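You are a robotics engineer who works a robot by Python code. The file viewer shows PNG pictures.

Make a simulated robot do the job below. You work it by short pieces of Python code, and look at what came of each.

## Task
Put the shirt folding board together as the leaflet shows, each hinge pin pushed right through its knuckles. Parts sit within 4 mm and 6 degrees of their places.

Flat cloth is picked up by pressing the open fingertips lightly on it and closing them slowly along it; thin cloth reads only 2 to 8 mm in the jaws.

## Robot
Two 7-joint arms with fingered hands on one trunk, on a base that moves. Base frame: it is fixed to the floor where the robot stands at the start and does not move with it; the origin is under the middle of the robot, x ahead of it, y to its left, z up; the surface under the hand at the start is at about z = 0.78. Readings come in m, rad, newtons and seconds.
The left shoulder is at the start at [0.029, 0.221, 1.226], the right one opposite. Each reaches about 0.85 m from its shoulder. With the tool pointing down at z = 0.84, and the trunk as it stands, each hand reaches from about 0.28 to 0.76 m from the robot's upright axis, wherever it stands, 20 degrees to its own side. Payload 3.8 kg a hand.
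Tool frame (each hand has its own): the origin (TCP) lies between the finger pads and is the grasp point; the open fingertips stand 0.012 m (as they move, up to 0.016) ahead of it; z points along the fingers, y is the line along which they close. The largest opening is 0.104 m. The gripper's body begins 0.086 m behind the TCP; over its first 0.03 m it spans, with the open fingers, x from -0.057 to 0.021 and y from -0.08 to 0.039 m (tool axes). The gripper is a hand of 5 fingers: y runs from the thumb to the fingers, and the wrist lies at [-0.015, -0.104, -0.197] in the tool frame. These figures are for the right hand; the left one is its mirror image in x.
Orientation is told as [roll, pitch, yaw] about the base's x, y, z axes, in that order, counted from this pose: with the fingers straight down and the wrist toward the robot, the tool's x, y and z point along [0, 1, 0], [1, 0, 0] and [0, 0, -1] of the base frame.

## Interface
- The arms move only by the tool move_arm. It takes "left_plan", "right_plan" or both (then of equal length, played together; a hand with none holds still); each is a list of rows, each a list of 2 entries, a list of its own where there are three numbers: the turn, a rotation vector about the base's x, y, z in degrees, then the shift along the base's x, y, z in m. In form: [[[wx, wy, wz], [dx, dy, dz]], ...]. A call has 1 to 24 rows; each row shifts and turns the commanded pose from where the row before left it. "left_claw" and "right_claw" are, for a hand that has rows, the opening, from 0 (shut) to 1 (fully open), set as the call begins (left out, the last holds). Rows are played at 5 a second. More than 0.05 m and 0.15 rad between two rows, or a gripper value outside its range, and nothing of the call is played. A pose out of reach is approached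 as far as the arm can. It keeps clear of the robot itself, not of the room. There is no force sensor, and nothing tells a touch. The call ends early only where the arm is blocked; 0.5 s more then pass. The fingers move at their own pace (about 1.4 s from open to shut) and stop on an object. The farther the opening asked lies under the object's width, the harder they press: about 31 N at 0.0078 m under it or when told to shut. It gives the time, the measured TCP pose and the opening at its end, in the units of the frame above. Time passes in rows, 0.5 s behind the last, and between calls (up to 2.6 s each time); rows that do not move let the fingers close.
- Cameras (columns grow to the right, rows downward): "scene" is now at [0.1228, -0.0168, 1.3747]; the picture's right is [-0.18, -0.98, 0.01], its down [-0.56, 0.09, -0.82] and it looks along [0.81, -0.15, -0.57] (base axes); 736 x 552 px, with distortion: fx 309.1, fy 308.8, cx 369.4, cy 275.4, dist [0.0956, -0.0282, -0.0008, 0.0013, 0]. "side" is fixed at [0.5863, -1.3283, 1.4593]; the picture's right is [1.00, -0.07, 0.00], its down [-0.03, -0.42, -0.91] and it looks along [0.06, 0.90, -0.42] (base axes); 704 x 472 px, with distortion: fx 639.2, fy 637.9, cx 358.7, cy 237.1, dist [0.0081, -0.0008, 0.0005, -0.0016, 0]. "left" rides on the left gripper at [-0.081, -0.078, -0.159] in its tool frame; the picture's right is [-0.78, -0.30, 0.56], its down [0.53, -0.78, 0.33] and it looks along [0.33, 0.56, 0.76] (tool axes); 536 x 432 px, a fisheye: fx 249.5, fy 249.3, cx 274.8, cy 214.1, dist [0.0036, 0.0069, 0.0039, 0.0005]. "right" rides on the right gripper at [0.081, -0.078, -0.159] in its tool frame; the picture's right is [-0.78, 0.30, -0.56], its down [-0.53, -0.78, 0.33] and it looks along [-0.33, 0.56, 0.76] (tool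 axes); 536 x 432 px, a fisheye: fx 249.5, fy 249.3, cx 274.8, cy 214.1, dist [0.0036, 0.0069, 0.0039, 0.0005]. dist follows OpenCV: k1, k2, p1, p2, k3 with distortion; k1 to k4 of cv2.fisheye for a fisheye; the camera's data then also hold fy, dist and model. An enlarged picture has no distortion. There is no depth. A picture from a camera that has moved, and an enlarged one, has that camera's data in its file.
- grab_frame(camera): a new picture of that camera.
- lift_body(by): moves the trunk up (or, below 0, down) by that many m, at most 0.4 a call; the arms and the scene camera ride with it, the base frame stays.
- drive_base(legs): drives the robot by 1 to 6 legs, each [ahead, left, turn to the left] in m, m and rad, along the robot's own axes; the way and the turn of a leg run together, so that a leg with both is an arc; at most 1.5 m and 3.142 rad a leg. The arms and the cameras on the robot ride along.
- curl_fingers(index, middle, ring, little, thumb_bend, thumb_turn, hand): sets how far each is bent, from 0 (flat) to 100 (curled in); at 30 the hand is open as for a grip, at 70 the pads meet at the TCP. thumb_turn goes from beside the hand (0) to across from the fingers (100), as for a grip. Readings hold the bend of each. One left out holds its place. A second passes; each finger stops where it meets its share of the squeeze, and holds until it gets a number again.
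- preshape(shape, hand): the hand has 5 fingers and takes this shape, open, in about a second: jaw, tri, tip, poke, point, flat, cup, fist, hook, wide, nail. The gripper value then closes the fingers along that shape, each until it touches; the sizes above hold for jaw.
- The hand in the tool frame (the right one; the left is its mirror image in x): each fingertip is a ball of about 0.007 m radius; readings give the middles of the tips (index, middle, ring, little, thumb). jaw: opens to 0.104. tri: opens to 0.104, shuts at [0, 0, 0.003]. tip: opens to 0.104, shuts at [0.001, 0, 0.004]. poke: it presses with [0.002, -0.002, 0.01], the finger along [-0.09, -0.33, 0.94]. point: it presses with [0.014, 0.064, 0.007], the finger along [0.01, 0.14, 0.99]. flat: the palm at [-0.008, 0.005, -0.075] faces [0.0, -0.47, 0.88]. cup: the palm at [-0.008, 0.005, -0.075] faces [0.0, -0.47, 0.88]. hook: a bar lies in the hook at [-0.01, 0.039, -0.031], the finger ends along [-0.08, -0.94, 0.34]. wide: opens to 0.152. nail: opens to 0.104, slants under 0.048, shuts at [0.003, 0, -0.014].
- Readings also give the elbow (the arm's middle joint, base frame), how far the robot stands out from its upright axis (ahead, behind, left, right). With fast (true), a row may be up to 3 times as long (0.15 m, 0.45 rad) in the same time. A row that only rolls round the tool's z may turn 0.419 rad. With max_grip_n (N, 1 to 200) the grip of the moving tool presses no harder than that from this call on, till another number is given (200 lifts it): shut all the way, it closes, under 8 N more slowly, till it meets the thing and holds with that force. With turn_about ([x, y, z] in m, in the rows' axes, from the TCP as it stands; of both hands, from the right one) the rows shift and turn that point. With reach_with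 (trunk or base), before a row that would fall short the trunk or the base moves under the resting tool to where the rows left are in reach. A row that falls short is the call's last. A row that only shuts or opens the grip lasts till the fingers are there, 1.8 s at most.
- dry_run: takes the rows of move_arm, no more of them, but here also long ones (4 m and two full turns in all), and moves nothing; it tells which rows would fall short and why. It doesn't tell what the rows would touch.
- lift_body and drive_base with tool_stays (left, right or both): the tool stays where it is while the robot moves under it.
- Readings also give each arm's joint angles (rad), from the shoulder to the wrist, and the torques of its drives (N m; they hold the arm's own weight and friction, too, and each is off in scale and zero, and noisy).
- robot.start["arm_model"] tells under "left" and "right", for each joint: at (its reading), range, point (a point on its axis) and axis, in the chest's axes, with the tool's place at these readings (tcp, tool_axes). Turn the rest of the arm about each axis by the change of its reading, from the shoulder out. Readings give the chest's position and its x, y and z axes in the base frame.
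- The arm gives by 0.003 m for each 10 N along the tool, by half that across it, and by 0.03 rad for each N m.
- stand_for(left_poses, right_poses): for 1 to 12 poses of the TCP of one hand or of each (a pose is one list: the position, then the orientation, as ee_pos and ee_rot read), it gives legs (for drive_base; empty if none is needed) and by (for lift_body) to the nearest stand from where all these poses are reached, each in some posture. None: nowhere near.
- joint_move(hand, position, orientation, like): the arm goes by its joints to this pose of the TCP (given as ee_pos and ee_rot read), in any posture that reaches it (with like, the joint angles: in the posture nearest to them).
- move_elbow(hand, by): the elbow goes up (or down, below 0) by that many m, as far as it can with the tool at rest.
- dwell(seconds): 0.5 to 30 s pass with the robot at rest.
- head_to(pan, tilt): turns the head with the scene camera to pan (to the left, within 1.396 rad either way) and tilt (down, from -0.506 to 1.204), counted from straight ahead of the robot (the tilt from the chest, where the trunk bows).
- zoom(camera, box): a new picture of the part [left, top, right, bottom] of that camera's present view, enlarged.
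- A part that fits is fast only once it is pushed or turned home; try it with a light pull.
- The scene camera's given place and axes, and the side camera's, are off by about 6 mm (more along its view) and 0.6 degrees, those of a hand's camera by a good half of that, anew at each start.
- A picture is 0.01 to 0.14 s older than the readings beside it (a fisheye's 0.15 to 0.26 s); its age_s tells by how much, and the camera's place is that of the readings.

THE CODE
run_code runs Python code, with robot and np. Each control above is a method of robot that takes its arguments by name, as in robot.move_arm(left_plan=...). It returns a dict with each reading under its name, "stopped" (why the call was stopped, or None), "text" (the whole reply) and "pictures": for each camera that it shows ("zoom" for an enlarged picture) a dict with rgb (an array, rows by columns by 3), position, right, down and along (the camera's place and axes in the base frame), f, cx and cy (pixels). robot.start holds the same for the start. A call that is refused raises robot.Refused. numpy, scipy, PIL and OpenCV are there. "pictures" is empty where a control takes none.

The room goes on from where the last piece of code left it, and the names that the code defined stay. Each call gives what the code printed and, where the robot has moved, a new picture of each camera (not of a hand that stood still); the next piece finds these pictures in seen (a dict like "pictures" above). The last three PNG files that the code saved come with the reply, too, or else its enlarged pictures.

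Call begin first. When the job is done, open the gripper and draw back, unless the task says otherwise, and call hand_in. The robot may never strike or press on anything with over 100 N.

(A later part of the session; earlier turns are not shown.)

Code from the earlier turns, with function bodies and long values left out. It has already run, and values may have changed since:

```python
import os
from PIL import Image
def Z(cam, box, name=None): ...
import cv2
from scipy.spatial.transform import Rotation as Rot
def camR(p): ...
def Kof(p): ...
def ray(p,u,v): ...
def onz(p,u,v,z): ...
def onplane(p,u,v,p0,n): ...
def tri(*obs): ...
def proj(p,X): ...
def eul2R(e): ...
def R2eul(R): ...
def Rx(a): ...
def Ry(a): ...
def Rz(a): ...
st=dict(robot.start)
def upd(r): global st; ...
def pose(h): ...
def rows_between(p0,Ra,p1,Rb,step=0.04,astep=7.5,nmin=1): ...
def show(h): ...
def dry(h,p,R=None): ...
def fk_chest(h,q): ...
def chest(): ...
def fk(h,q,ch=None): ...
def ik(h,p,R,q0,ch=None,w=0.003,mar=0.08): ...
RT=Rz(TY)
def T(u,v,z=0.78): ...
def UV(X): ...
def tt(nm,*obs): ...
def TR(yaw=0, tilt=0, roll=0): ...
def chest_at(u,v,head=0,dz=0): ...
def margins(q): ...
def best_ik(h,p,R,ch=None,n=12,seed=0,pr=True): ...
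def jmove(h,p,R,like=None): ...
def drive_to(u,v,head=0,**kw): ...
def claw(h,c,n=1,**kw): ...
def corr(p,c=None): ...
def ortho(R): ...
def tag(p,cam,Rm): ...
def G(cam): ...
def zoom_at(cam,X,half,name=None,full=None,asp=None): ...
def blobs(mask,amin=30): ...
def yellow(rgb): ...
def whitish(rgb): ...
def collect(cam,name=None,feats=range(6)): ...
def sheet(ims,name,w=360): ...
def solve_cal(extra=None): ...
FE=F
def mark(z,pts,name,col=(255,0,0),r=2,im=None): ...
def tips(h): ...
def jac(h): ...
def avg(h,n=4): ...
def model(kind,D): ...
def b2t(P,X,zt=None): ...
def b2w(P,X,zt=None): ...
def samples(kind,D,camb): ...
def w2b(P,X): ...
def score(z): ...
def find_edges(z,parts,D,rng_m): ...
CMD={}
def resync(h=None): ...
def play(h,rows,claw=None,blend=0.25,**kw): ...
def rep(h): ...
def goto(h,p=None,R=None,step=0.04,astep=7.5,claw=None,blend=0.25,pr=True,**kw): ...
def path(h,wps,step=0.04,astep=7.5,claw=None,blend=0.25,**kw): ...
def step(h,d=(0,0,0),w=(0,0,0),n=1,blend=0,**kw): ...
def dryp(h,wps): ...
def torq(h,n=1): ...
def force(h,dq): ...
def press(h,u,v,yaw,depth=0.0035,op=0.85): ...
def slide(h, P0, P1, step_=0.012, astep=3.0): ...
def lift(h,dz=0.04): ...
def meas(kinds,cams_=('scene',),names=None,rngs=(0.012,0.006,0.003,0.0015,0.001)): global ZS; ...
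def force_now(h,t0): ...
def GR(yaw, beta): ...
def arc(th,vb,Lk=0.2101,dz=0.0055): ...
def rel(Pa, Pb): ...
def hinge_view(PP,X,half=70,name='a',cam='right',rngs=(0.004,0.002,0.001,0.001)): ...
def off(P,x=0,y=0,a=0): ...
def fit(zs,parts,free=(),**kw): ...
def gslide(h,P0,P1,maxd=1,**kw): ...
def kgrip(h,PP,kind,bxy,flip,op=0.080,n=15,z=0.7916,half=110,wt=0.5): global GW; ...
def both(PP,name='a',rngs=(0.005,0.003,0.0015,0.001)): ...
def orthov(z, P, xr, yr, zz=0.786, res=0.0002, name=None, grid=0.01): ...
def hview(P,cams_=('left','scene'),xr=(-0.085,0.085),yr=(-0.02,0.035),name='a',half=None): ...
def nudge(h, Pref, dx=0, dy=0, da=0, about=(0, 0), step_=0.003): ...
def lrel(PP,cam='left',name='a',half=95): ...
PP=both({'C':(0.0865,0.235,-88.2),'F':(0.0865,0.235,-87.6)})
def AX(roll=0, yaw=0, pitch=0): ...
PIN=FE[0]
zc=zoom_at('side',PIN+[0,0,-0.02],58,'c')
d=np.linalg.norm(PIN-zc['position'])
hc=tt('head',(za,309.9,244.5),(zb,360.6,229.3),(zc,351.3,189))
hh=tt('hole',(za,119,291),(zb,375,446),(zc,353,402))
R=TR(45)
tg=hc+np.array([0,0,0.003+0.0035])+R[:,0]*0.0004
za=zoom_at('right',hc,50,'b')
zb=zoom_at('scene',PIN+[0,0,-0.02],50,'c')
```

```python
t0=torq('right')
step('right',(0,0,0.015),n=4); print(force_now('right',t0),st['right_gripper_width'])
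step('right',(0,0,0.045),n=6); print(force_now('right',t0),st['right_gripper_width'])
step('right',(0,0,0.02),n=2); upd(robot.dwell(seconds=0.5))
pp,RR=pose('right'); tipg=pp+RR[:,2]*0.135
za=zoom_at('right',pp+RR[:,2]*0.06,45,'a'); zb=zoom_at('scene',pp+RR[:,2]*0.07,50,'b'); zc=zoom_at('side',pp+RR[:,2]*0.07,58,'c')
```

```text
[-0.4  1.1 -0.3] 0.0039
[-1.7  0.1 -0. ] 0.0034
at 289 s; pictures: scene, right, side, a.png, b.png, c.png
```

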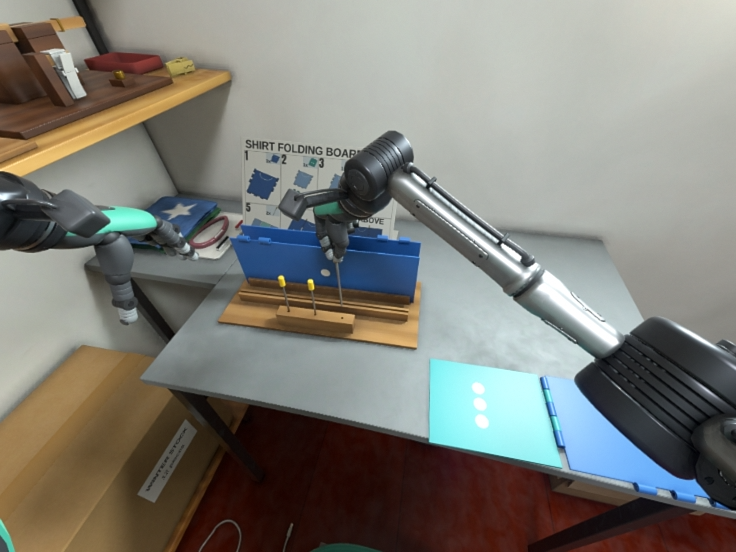

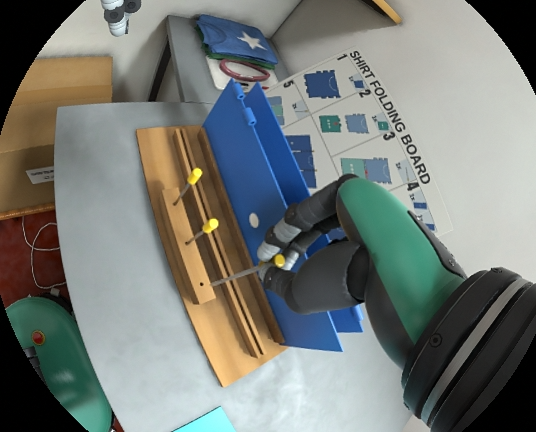

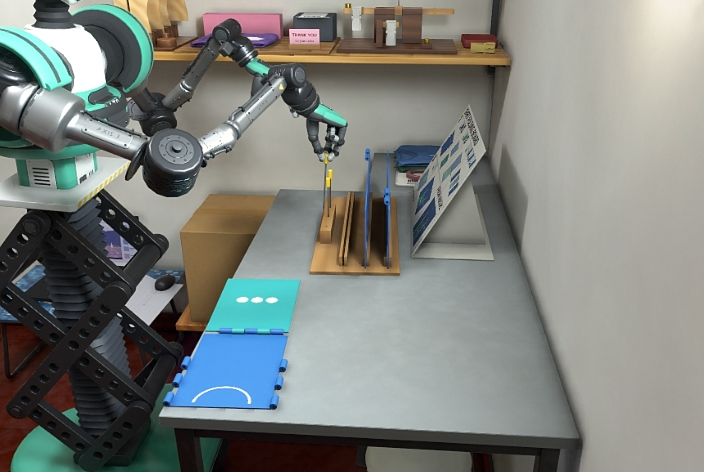

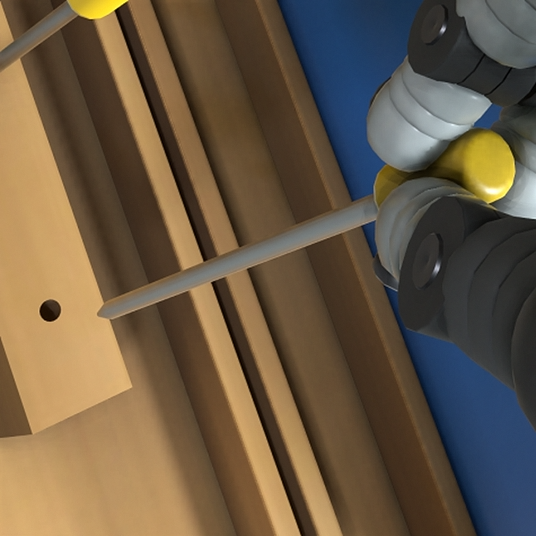

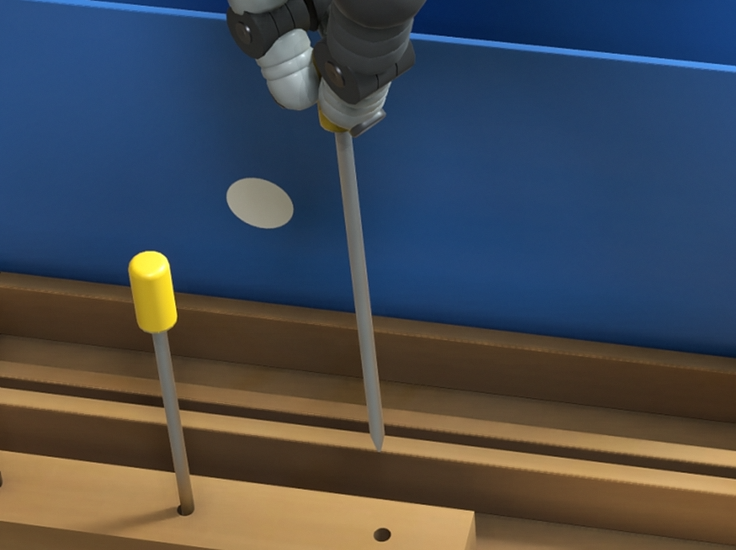

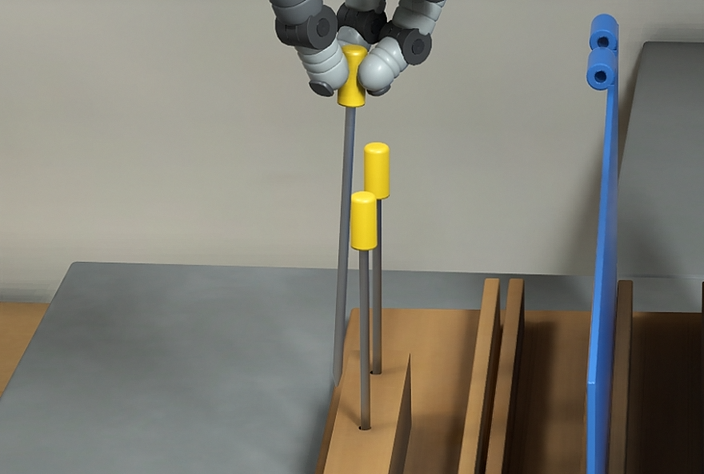

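```python
tp=tt('tip',(za,98,314),(zb,379,451),(zc,336,391)); hb=tt('neck',(za,378,208),(zb,343,130),(zc,351,104))
print('tool tip',(tp-pp)@RR,'neck',(hb-pp)@RR,'len',np.linalg.norm(tp-hb))
goto('right',T(0.12,0.55,1.06),TR(45)); goto('right',T(0.10,0.30,1.04),TR(45))
drive_to(-0.53,0.46); resync(); upd(robot.lift_body(by=-0.04)); resync(); rep('right'); rep('left'); show('right'); print(st['chest position'])
upd(robot.head_to(pan=-0.35,tilt=0.8))
dryp('right',[(T(-0.12,0.26,0.98),TR(90,45)),(T(-0.12,0.25,0.95),AX(0,60)),(T(-0.14,0.237,0.88),AX(0)),(T(-0.12,0.237,0.786),AX(0)),(T(-0.01,0.237,0.786),AX(0))])
dryp('right',[(T(-0.12,0.26,0.98),AX(135,0,45)),(T(-0.12,0.25,0.92),AX(60,0,10)),(T(-0.14,0.237,0.88),AX(0)),(T(-0.12,0.237,0.786),AX(0)),(T(-0.01,0.237,0.786),AX(0))])
print((RT.T@TR(45)).round(2),(RT.T@AX(135,0,90)).round(2))
```

```text
tip [0.185  0.6395 0.8672] [0.0008, 0.001, 0.0004]
neck [0.1902 0.6423 0.9828] [0.0031, 0.0005, 0.0028]
tool tip [ 0.0038 -0.0057  0.1343] neck [0.0026 0.0004 0.0188] len 0.115722518100223
right at [0.1205 0.5499 1.0598] off mm [ 0.3 -0.1 -0.1] deg [-0.1 -0.   0.3] w 0.0034 elb [-0.04  0.2   1.08]
right at [0.0988 0.2991 1.0375] off mm [-0.9 -0.7 -1.9] deg [-0.1  0.1  0.3] w 0.0033 elb [-0.18  0.02  1.1 ]
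base at [-0.5362  0.4611] head 0.3577739862208036
right at [-0.1102  0.2872  0.9977] off mm [0. 0. 0.] deg [0. 0. 0.] w 0.0033 elb [-0.39 -0.01  1.07]
left at [-0.1728  0.8224  1.01  ] off mm [0. 0. 0.] deg [0. 0. 0.] w 0.1039 elb [-0.5   0.89  0.98]
right pos [ 0.2626 -0.2256  0.9977] rot [-0.3  0.  37. ] w 0.0033 q [0.614, 1.054, -0.367, 2.246, 1.283, -1.351, 0.061] elb [-0.0596, -0.4747, 1.0666]
[-0.1322, 0.009, 1.19]
right hand would fall short: row 2, 3, 4 (row 2: joint 4 at its end (1 is at the shoulder); short by 0.018 m and 1.536 rad; another posture of the arm reaches the last pose; with reach_with the robot looks for a place from which the rows are in reach)
right hand would fall short: row 1, 2, 3 (row 1: joint 4 at its end (1 is at the shoulder); short by 0.016 m and 0.367 rad; another posture of the arm reaches the last pose; with reach_with the robot looks for a place from which the rows are in reach)
[[-0.71  0.71  0.  ]
 [ 0.71  0.71  0.  ]
 [ 0.    0.   -1.  ]] [[-0.71  0.71  0.  ]
 [ 0.71  0.71 -0.  ]
 [-0.    0.   -1.  ]]
at 298 s; pictures: scene, right, left, side
```

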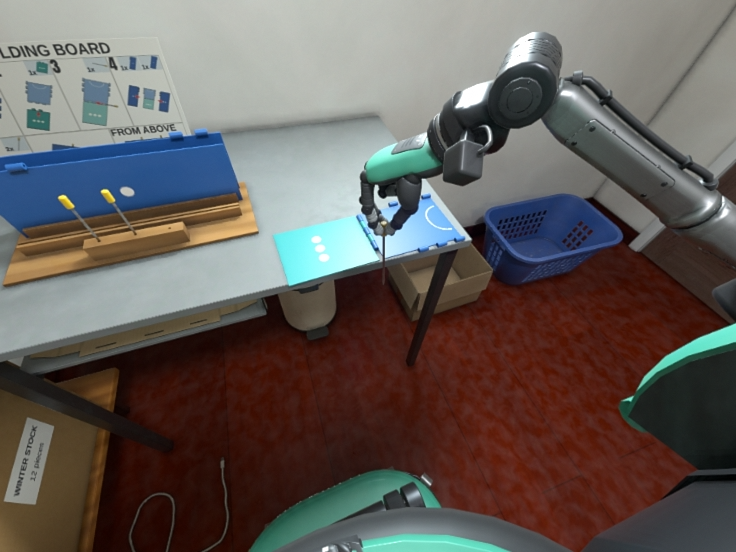

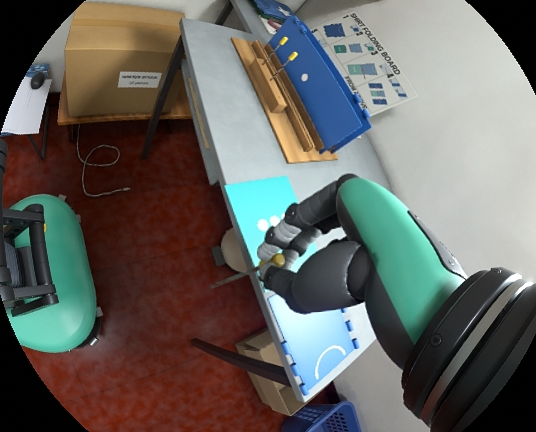

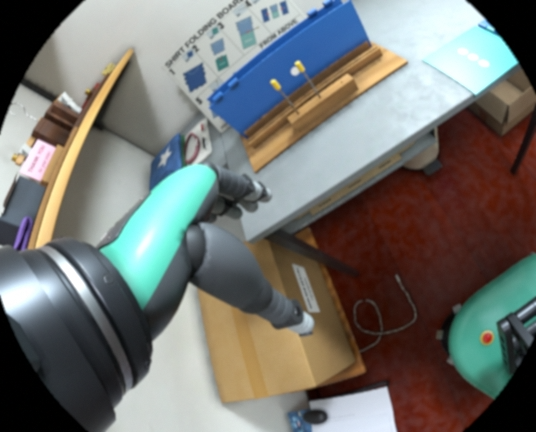

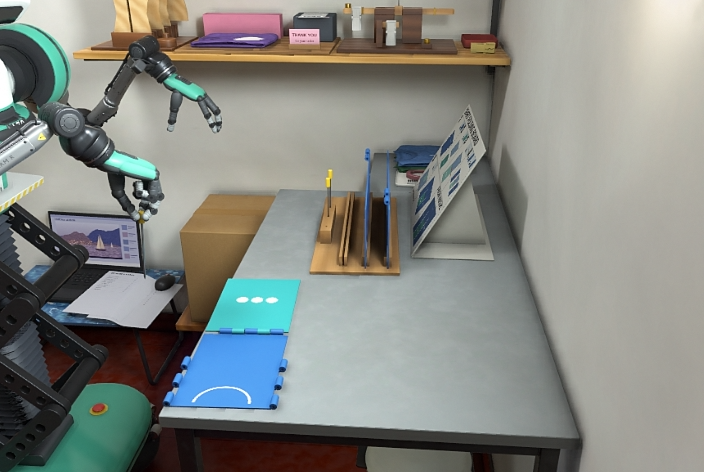

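```python
wp=[(T(0.03,0.24,1.0),TR(45)),(T(0.04,0.24,0.96),AX(100,0,50)),(T(0.04,0.24,0.92),AX(50,0,15)),(T(0.03,0.237,0.89),AX(0))]
dryp('right',wp+[(T(-0.14,0.237,0.88),AX(0)),(T(-0.12,0.237,0.786),AX(0)),(T(-0.01,0.237,0.786),AX(0))])
def simpath(h,wps,q0=None,ch=None,pr=True):
    q=np.array(st[h+'_joint angles'] if q0 is None else q0); p0,Ra=fk(h,q,ch)[:2]
    for p,R in wps:
        rv=Rot.from_matrix(R@Ra.T).as_rotvec(); n=max(2,int(np.linalg.norm(rv)/0.25)+1,int(np.linalg.norm(p-p0)/0.08)+1)
        for s in np.arange(1,n+1)/n: q,e,a=ik(h,p0+(p-p0)*s,Rot.from_rotvec(rv*s).as_matrix()@Ra,q,ch,w=0.01,mar=0.03)
        pts=fk(h,q,ch)[2]; p0,Ra=p,R
        if pr: print(q.round(2),'err %.3f %.3f'%(e,a),'elb',UV(pts[3]).round(2),'wrist',UV(pts[5]).round(2))
    return q
simpath('right',wp+[(T(-0.14,0.237,0.88),AX(0)),(T(-0.12,0.237,0.786),AX(0)),(T(-0.01,0.237,0.786),AX(0))])
```

```text
every row is in reach
[ 0.95  0.79 -0.51  1.63  1.25 -1.42 -0.29] err 0.000 0.002 elb [-0.31  0.05  1.06] wrist [-0.03  0.16  1.2 ]
[ 0.56  0.93 -0.39  1.83  1.39 -0.91 -1.25] err 0.000 0.002 elb [-0.39  0.01  1.03] wrist [-0.09  0.14  1.11]
[ 0.47  1.05 -0.58  1.96  1.03 -0.67 -1.96] err 0.000 0.001 elb [-0.41 -0.    1.04] wrist [-0.13  0.17  1.05]
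[ 0.48  0.93 -0.81  2.03  0.12 -1.01 -2.06] err 0.000 0.001 elb [-0.4   0.02  1.01] wrist [-0.17  0.25  0.99]
[ 0.07  1.27 -0.86  2.48 -0.31 -1.12 -1.63] err 0.003 0.006 elb [-0.48 -0.03  1.08] wrist [-0.34  0.25  0.98]
[ 0.07  1.07 -0.94  2.17 -0.46 -0.96 -1.6 ] err 0.000 0.001 elb [-0.48 -0.    1.02] wrist [-0.32  0.25  0.89]
[ 0.35  0.9  -0.94  1.89 -0.2  -0.85 -1.81] err 0.000 0.001 elb [-0.43  0.03  0.99] wrist [-0.21  0.25  0.89]
at 298 s; pictures: scene, side
```

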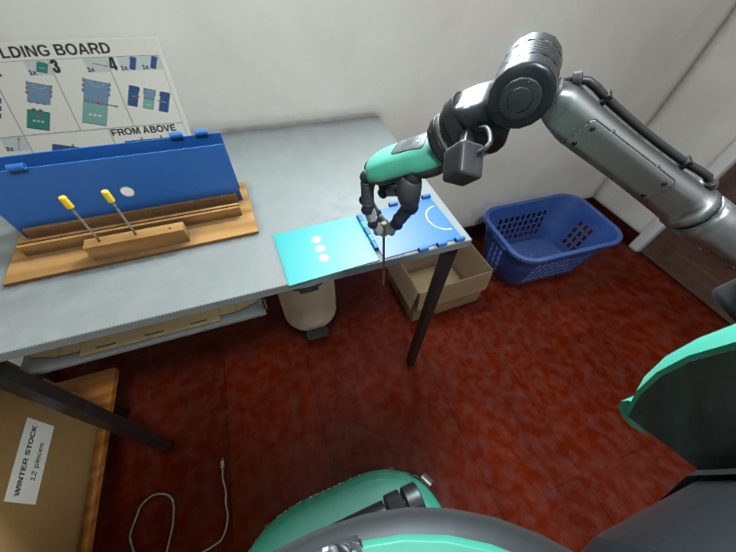

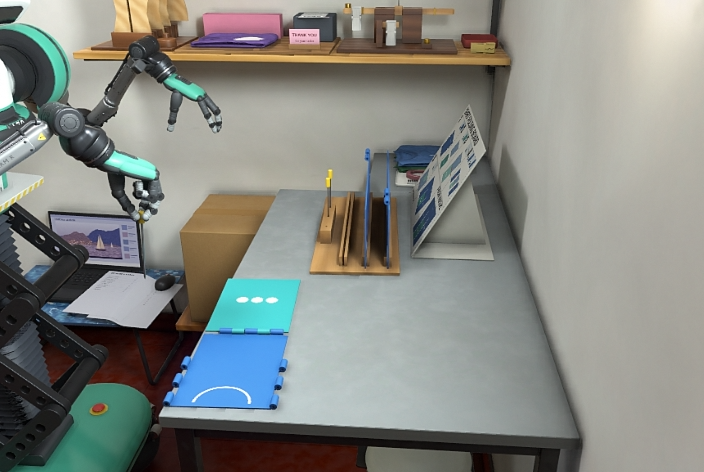

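```python
path('right',wp,step=0.03,astep=6); show('right'); upd(robot.dwell(seconds=0.5))
pp,RR=pose('right')
za=zoom_at('right',pp+RR[:,2]*0.06,45,'a'); zb=zoom_at('scene',pp+RR[:,2]*0.07,50,'b'); zc=zoom_at('side',pp+RR[:,2]*0.07,58,'c')
upd(robot.dwell(seconds=3)); za2=zoom_at('right',pp+RR[:,2]*0.06,45,'d'); 
Image.fromarray(np.hstack([za['rgb'],za2['rgb']])).save('a.png'); os.remove('d.png')
print(st['right_fingertips'],st['right_gripper_width'])
```

```text
right at [0.0329 0.2374 0.8904] off mm [2.2 0.3 0.3] deg [-0.1  0.3  0. ] w 0.0002 elb [-0.4   0.02  1.02]
right pos [ 0.3972 -0.2952  0.8904] rot [  12.5   89.6 -175.6] w 0.0002 q [0.511, 0.932, -0.833, 2.026, 0.126, -1.019, -2.049] elb [-0.0612, -0.4455, 1.0188]
[[0.0078, 0.0024, 0.0044], [-0.0089, 0.0012, 0.0037], [-0.025, -0.0043, -0.066], [-0.0364, -0.0053, -0.0705], [0.0008, -0.0004, 0.0011]] 0.0002
at 310 s; pictures: scene, right, side, b.png, c.png, a.png
```

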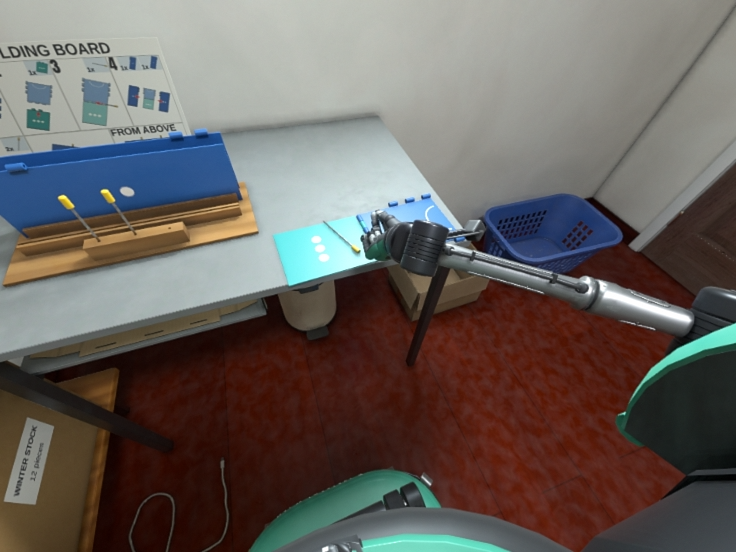

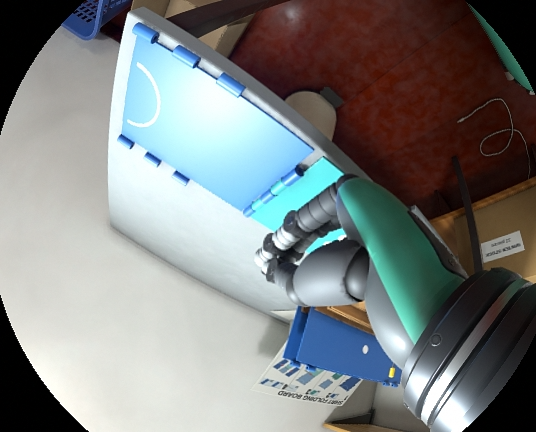

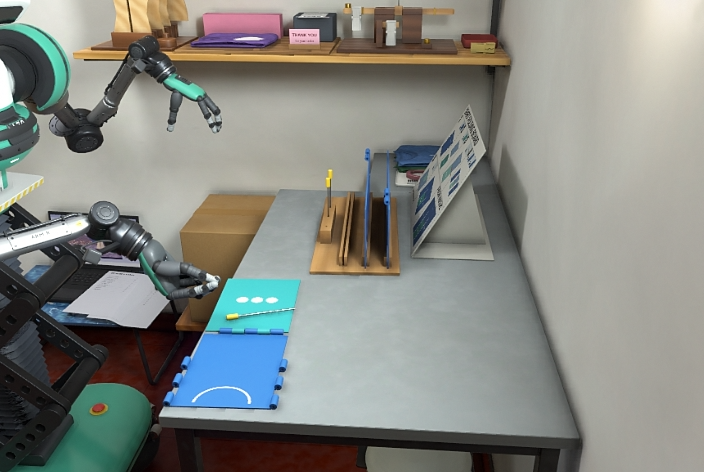

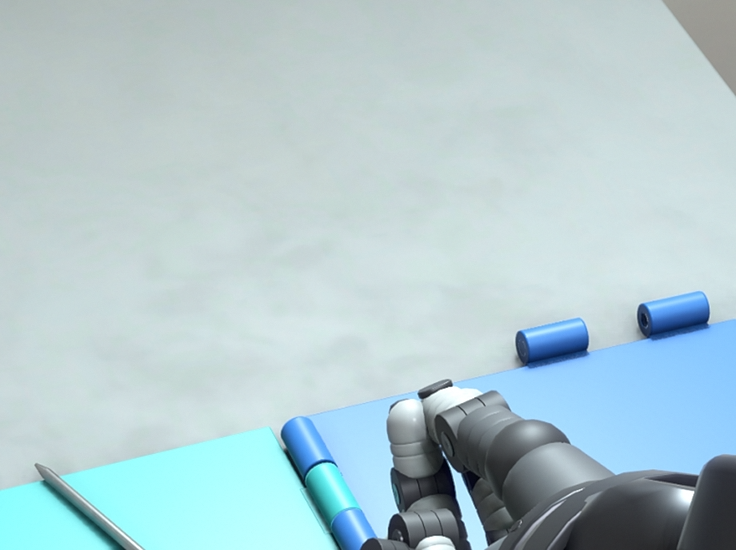

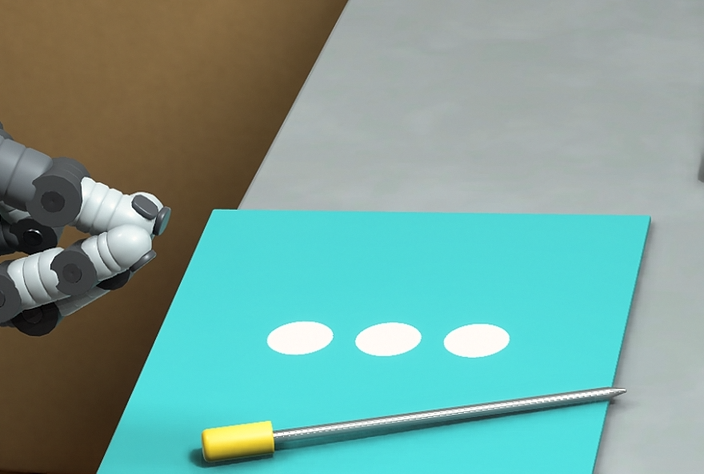

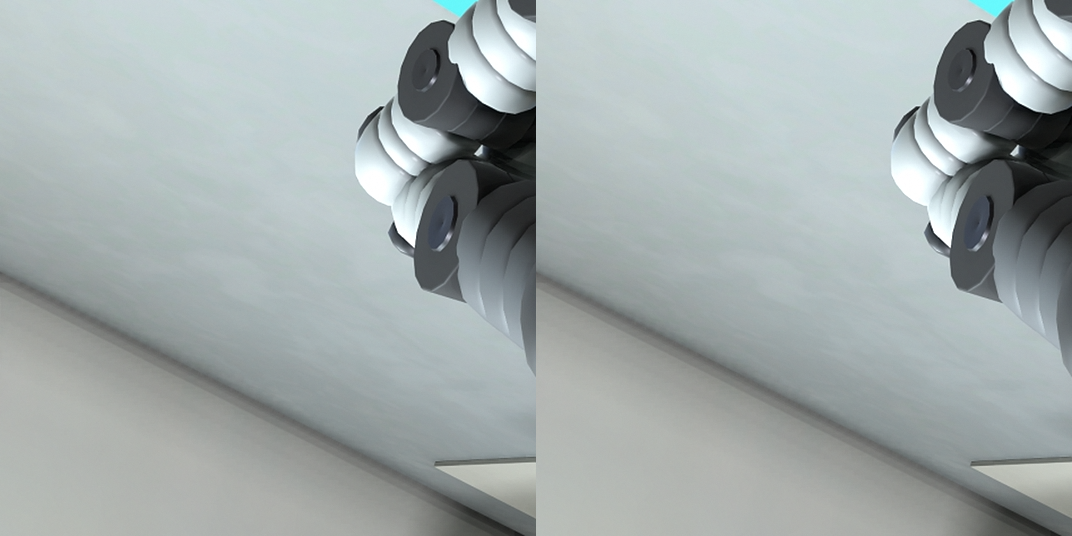

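```python
path('right',[(T(0.04,0.24,0.93),AX(50,0,15)),(T(0.04,0.24,0.97),AX(100,0,50)),(T(-0.03,0.24,1.0),TR(45))],step=0.04,astep=7.5,claw=0.5)
drive_to(-0.35,0.20); resync(); rep('right'); rep('left')
upd(robot.head_to(pan=0.1,tilt=0.9)); upd(robot.dwell(seconds=0.5))
PP=both(PP,name='c')
zb=zoom_at('scene',T(0.10,0.29,0.786),55,'a'); zc=zoom_at('side',T(0.10,0.29,0.786),58,'b')
```

```text
right at [-0.0289  0.2402  1.0005] off mm [0.8 0.2 0.4] deg [ 0.2 -0.1 -0. ] w 0.0515 elb [-0.36  0.01  1.06]
base at [-0.3501  0.205 ] head 0.3004782067077212
right at [ 0.1591 -0.0223  0.9998] off mm [0. 0. 0.] deg [0. 0. 0.] w 0.0515 elb [-0.17 -0.25  1.06]
left at [0.0161 0.5593 1.0095] off mm [0. 0. 0.] deg [0. 0. 0.] w 0.1039 elb [-0.32  0.63  0.98]
{'C': [0.0874, 0.2368, -88.2508], 'F': [0.0863, 0.2359, -87.3628]} {} n [[255, 128]] med 0.15
  rel F [1.18 0.89 0.89]
at 319 s; pictures: scene, right, left, side, c.png, a.png, b.png
```

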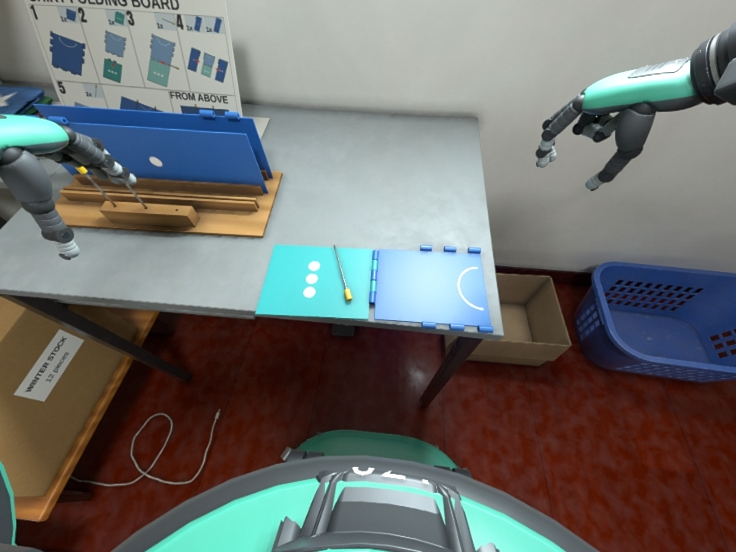

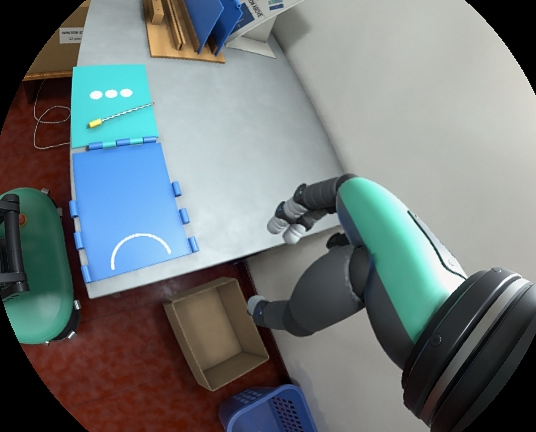

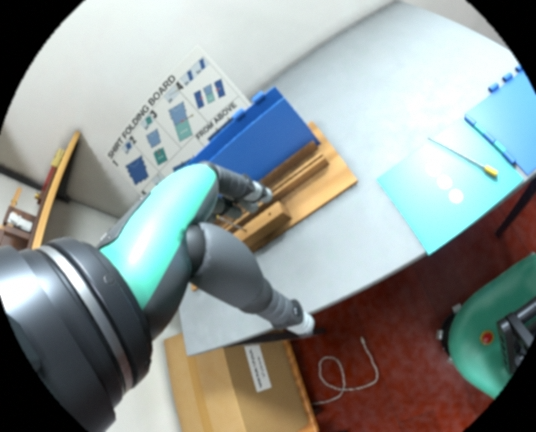

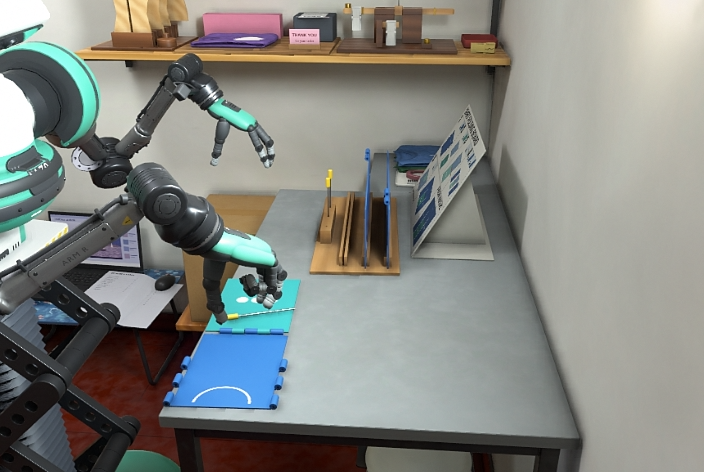

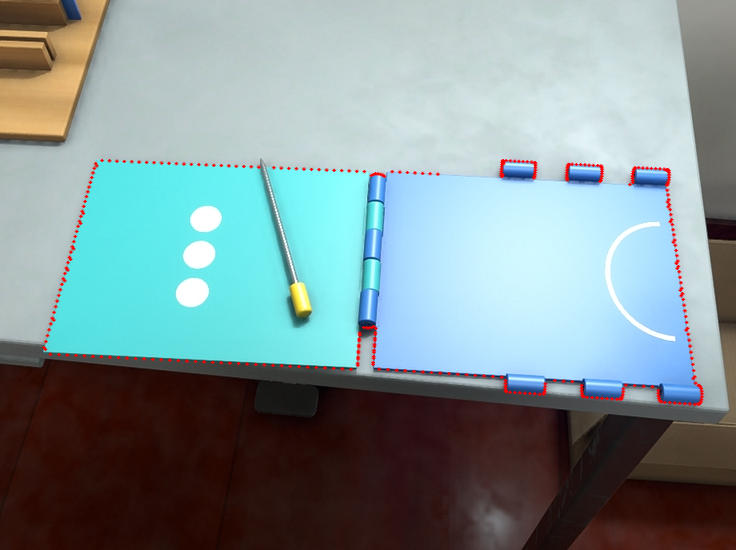

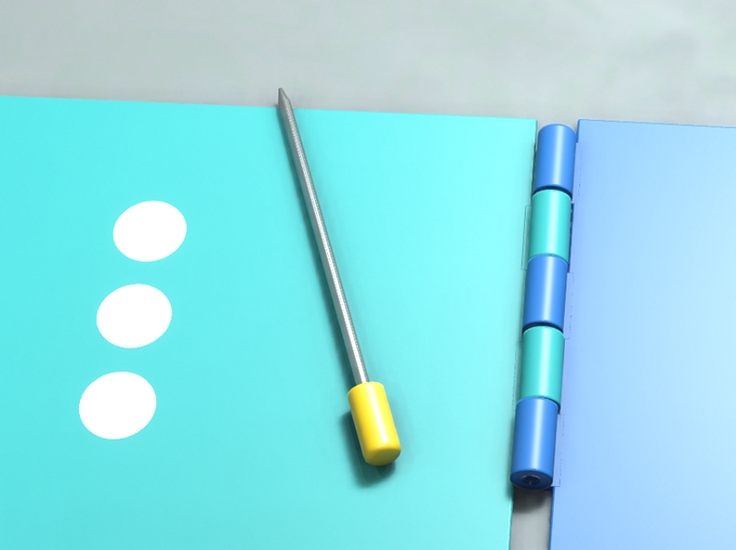

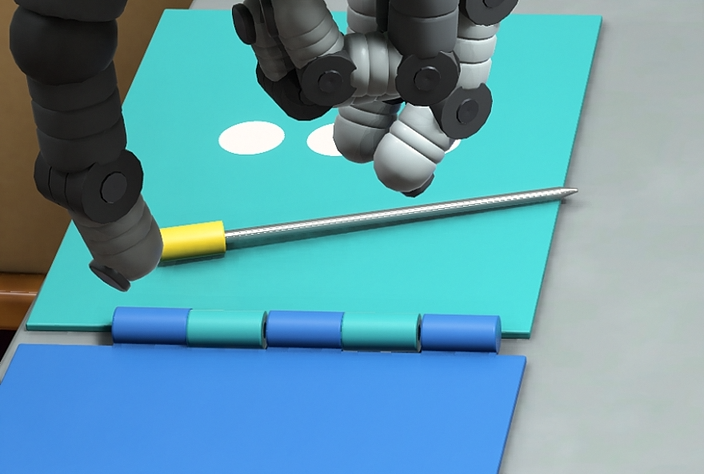

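```python
ptip=tt('tip',(zb,281,89),(zc,578,191)); pnk=tt('neck',(zb,364,388),(zc,224,240))
print(np.linalg.norm(ptip-pnk), UV(onz(zb,382,455,0.7885)))
goto('right',T(0.20,-0.12,1.0),TR(45))
upd(robot.preshape(shape='nail',hand='left'))
goto('left',T(0.06,0.42,0.95),TR(0),claw=0.014/0.104); goto('left',T(0.10,0.36,0.86),TR(0)); upd(robot.dwell(seconds=1)); print(st['left_fingertips'],st['left_gripper_width'],st['left_bend'])
pl,Rl=pose('left')
def toolgrid(z,h,name,x=0,ys=np.arange(-0.03,0.031,0.01),zs=np.arange(-0.04,0.021,0.01)):
    p,R=pose(h); im=z['rgb'].copy()
    for y in ys:
        for zz in zs:
            u,v=proj(z,p+R@np.array([x,y,zz]))[0]; cv2.circle(im,(int(u),int(v)),2,(255,0,0) if abs(y)>1e-6 and abs(zz)>1e-6 else (0,0,255),-1)
    Image.fromarray(im).save(name+'.png')
toolgrid(zoom_at('side',pl+[0,0,0.02],58),'left','a')
claw('left',0.0,max_grip_n=5); claw('left',0.0); upd(robot.dwell(seconds=1)); print(st['left_fingertips'],st['left_gripper_width'],st['left_bend'])
toolgrid(zoom_at('side',pl+[0,0,0.02],58),'left','b')
z=zoom_at('scene',pl+[0,0,0.02],55,'c')
```

```text
tip [0.1679 0.3269 0.7837] [0.0002, 0.0002]
neck [0.0606 0.2845 0.7866] [0.0007, 0.0007]
0.11538216937665949 [0.0395 0.2766 0.7885]
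right at [ 0.2016 -0.1229  1.    ] off mm [ 1.2 -2.2  0. ] deg [0.3 0.2 0.1] w 0.0515 elb [-0.17 -0.26  1.08]
left at [0.0622 0.4201 0.9479] off mm [ 1.6  0.  -1.6] deg [0.1 0.1 0.3] w 0.0289 elb [-0.25  0.62  0.97]
left at [0.0993 0.3604 0.8613] off mm [-0.5  0.3  1. ] deg [ 0.1 -0.  -0.2] w 0.0136 elb [-0.24  0.57  0.94]
[[-0.0031, 0.014, -0.0137], [0.0093, -0.004, -0.0467], [0.0249, -0.0072, -0.0562], [0.0372, -0.0078, -0.0612], [-0.0017, -0.0138, -0.0149]] 0.0136 [73.0, 93.0, 95.0, 96.0, 50.0, 100.0]
left width 0.0 bend [76.0, 93.0, 95.0, 96.0, 50.0, 100.0] t 326.3
left width 0.0 bend [76.0, 98.0, 99.0, 100.0, 50.0, 100.0] t 327.0
[[-0.0039, 0.0028, -0.0148], [0.0082, -0.0034, -0.0572], [0.0255, -0.0054, -0.0638], [0.0373, -0.0067, -0.0687], [-0.0032, -0.0084, -0.015]] 0.0 [76.0, 100.0, 100.0, 100.0, 50.0, 100.0]
at 328 s; pictures: scene, right, left, side, a.png, b.png, c.png
```

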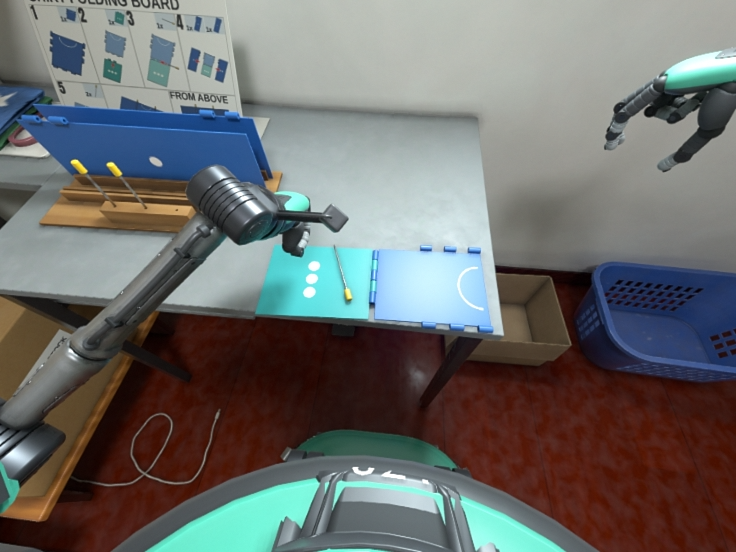

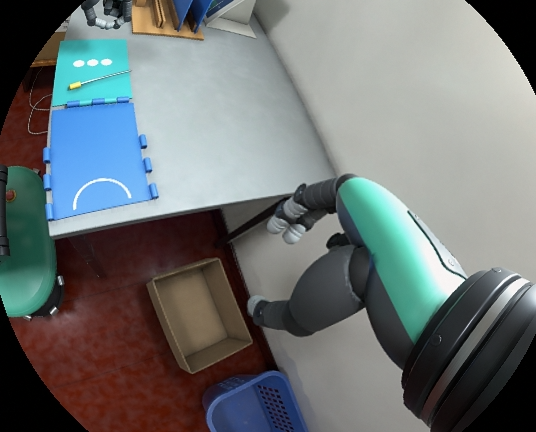

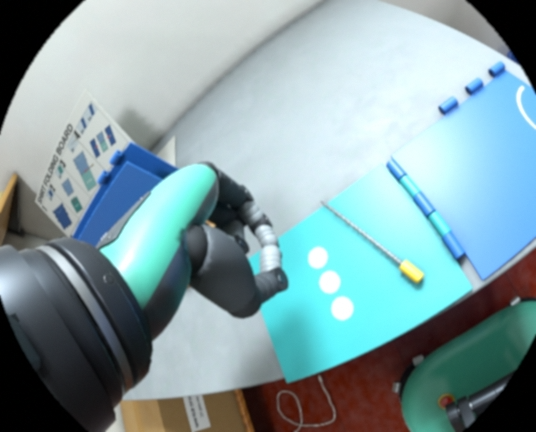

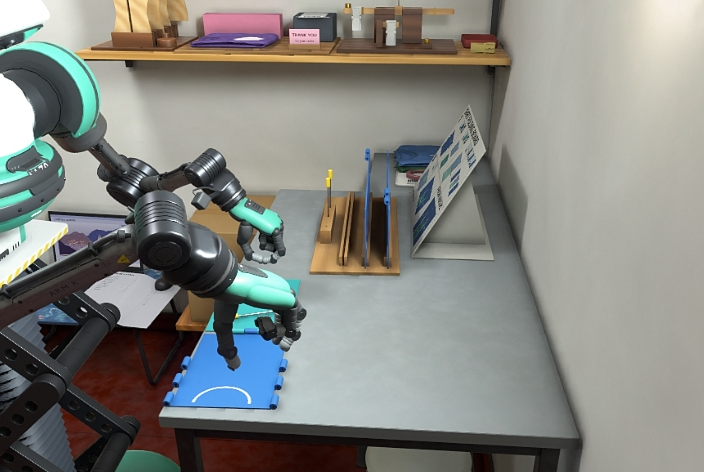

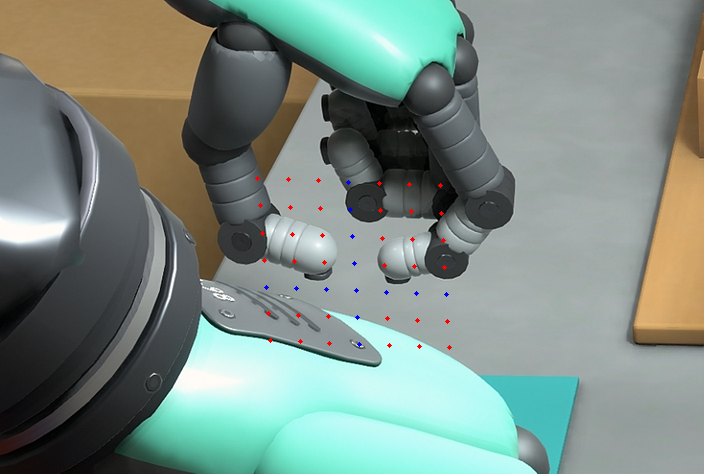

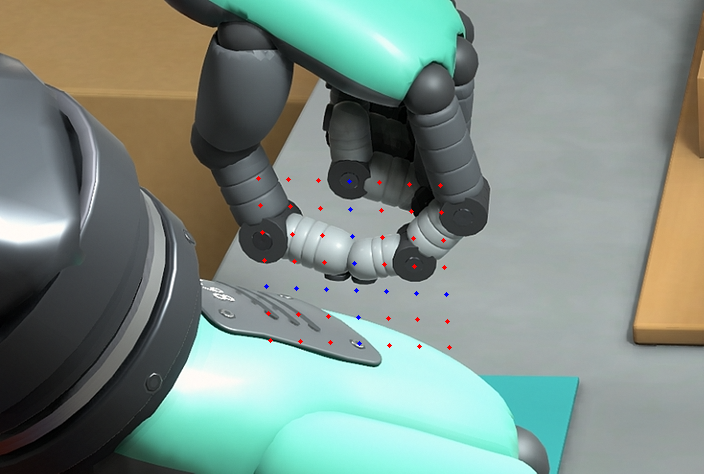

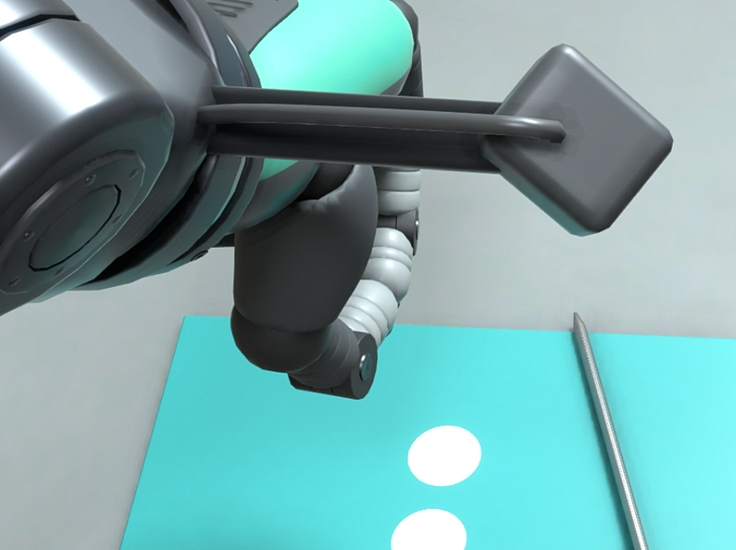

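```python
goto('right',T(0.14,0.02,0.90),TR(60))
pd=(ptip-pnk)/np.linalg.norm(ptip-pnk); ang=np.degrees(np.arctan2(*(pd@RT)[[1,0]])); gpt=pnk+pd*0.035; print(ang,UV(gpt))
R=TR(ang-90); tg=gpt+R[:,0]*0.003; tg[2]=0.80
dryp('left',[(tg+[0,0,0.04],R),(tg-[0,0,0.025],R),(T(-0.05,0.237,0.785),TR(-88))])
goto('left',tg+[0,0,0.04],R,claw=0.015/0.104,max_grip_n=5); goto('left',tg,R,step=0.015); claw('left',0.015/0.104); upd(robot.dwell(seconds=0.5)); print(st['left_fingertips'])
zb=zoom_at('scene',gpt,45,'a'); zr=zoom_at('right',gpt,45,'b'); zl=zoom_at('left',gpt,70,'c')
```

```text
right at [0.14   0.0166 0.8977] off mm [-0.  -2.5 -1.7] deg [-0.3 -0.  -0.2] w 0.0515 elb [-0.18 -0.23  1.03]
21.53992251786276 [0.0931 0.2973 0.7857]
every row is in reach
left at [0.0955 0.2994 0.8401] off mm [-0.3  0.7  0.1] deg [0.1 0.  0. ] w 0.0151 elb [-0.19  0.6   0.98]
left at [0.0953 0.2984 0.8005] off mm [-0.5 -0.   0.4] deg [ 0.1  0.  -0.1] w 0.0151 elb [-0.2   0.59  0.97]
left width 0.0151 bend [73.0, 93.0, 95.0, 96.0, 50.0, 100.0] t 333.2
[[-0.0031, 0.0148, -0.0137], [0.008, -0.0037, -0.0476], [0.0253, -0.0066, -0.0557], [0.037, -0.008, -0.0614], [-0.0026, -0.0148, -0.015]]
at 334 s; pictures: scene, right, left, side, a.png, b.png, c.png
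```

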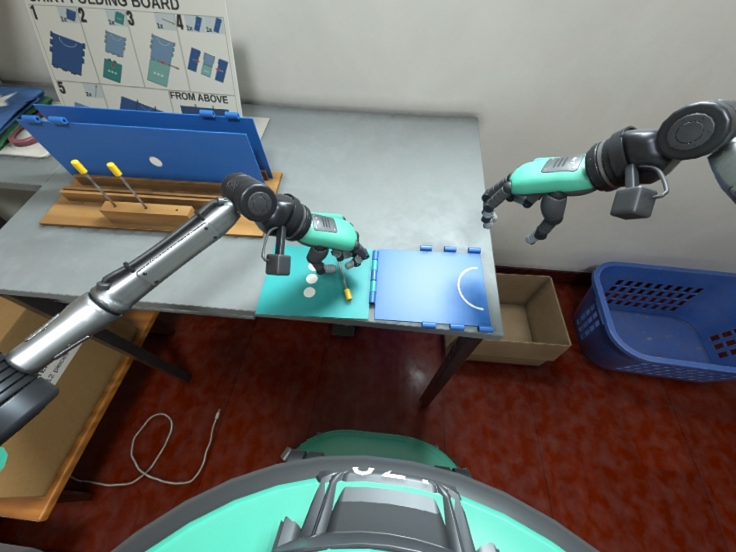

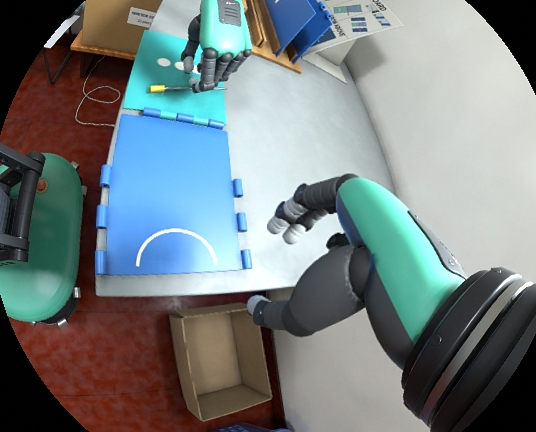

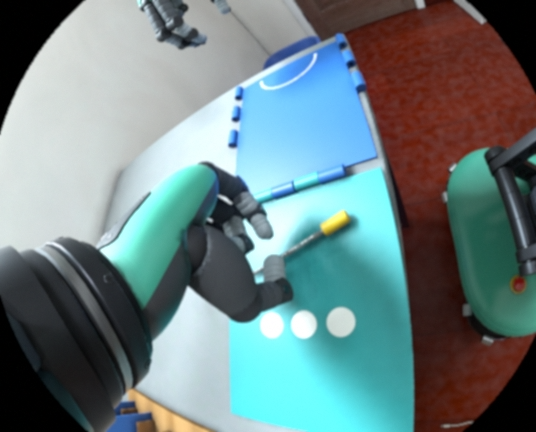

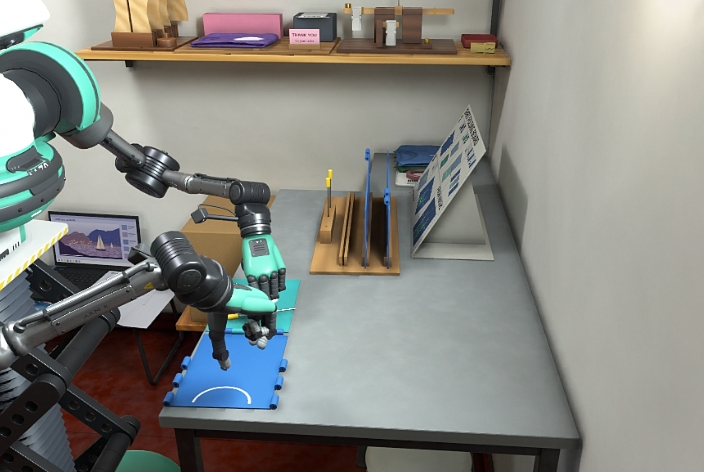

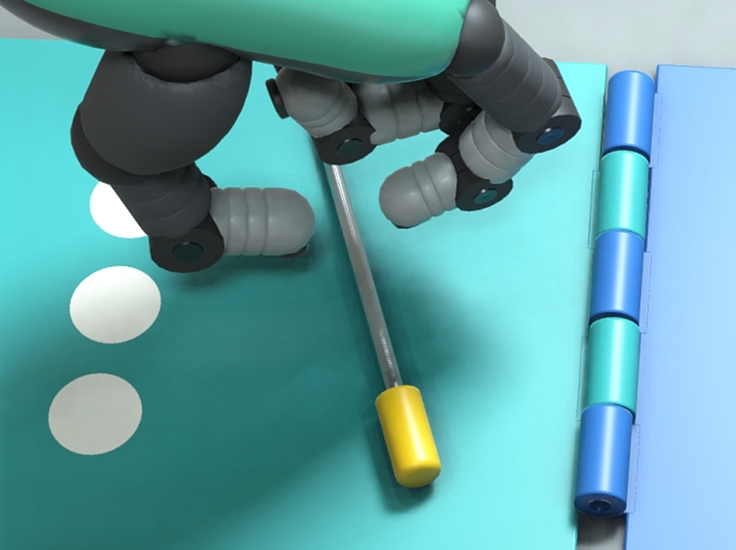

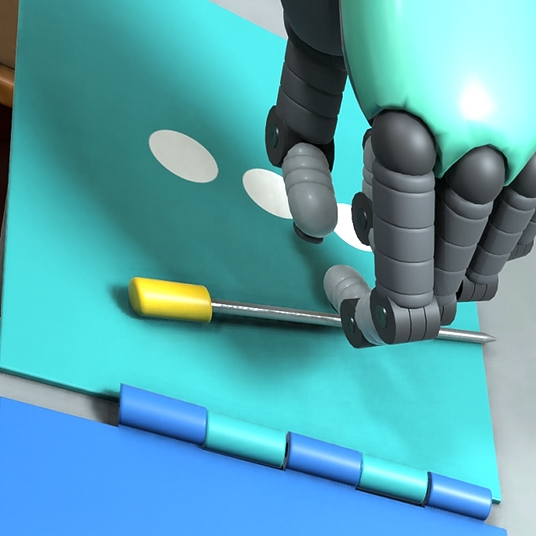

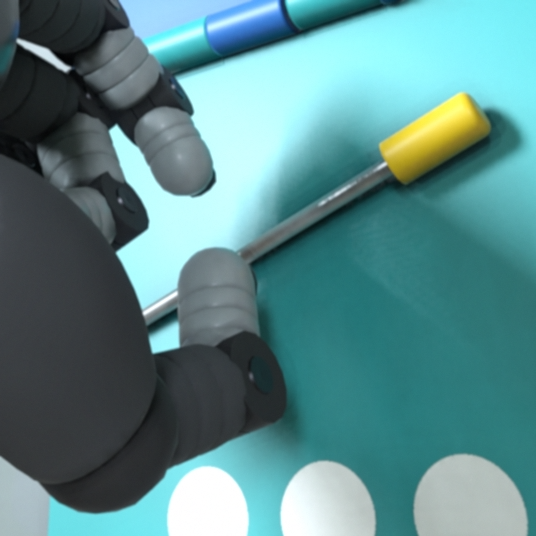

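```python
tg[2]=0.784; goto('left',tg,R,step=0.006); step('left',(0,0,-0.001)); t0=torq('left',2)
for i in range(10):
    step('left',(0,0,-0.001)); f=force_now('left',t0); print(UV(st['left_ee_pos']),UV(CMD['left'][0])[2].round(4),f)
    if f[2]>2.0: break
zb=zoom_at('scene',gpt,45,'a')
claw('left',0.0,max_grip_n=5); claw('left',0.0); print(st['left_fingertips'],force_now('left',t0))
step('left',(0,0,0.008)); upd(robot.dwell(seconds=0.5)); print(st['left_fingertips'])
zb=zoom_at('scene',gpt,45,'b'); zr=zoom_at('right',gpt,45,'c')
```

```text
left at [0.0953 0.2987 0.7845] off mm [-0.5  0.2  0.4] deg [ 0.1  0.  -0.1] w 0.0151 elb [-0.2   0.59  0.97]
[0.0953 0.2992 0.7816] 0.7821 [-1.2  1.2  1.6]
[0.0965 0.2989 0.781 ] 0.7811 [-1.4  1.4  1.6]
[0.096  0.2988 0.7792] 0.7801 [-0.5  1.   1.1]
[0.096  0.2988 0.7787] 0.7791 [-1.8  1.   1. ]
[0.0947 0.2978 0.7789] 0.7781 [-1.7  1.   1.9]
[0.0958 0.2988 0.7781] 0.7771 [-1.5  1.3  1.5]
[0.0949 0.2979 0.7765] 0.7761 [-1.1  1.1  1.2]
[0.0952 0.2976 0.7761] 0.7751 [-2.   1.4  4.2]
left width 0.006 bend [75.0, 93.0, 95.0, 96.0, 50.0, 100.0] t 340.5
left width 0.0005 bend [76.0, 95.0, 97.0, 98.0, 50.0, 100.0] t 341.2
[[-0.0053, 0.0046, -0.0141], [0.0085, -0.004, -0.051], [0.0261, -0.0075, -0.0588], [0.0351, -0.008, -0.0652], [-0.0034, -0.009, -0.0167]] [-0.3  0.5  3.2]
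[[-0.0045, 0.0046, -0.0141], [0.0083, -0.0032, -0.0565], [0.0249, -0.0049, -0.0644], [0.036, -0.0061, -0.0689], [-0.0034, -0.009, -0.0167]]
at 343 s; pictures: scene, left, side, a.png, b.png, c.png
```

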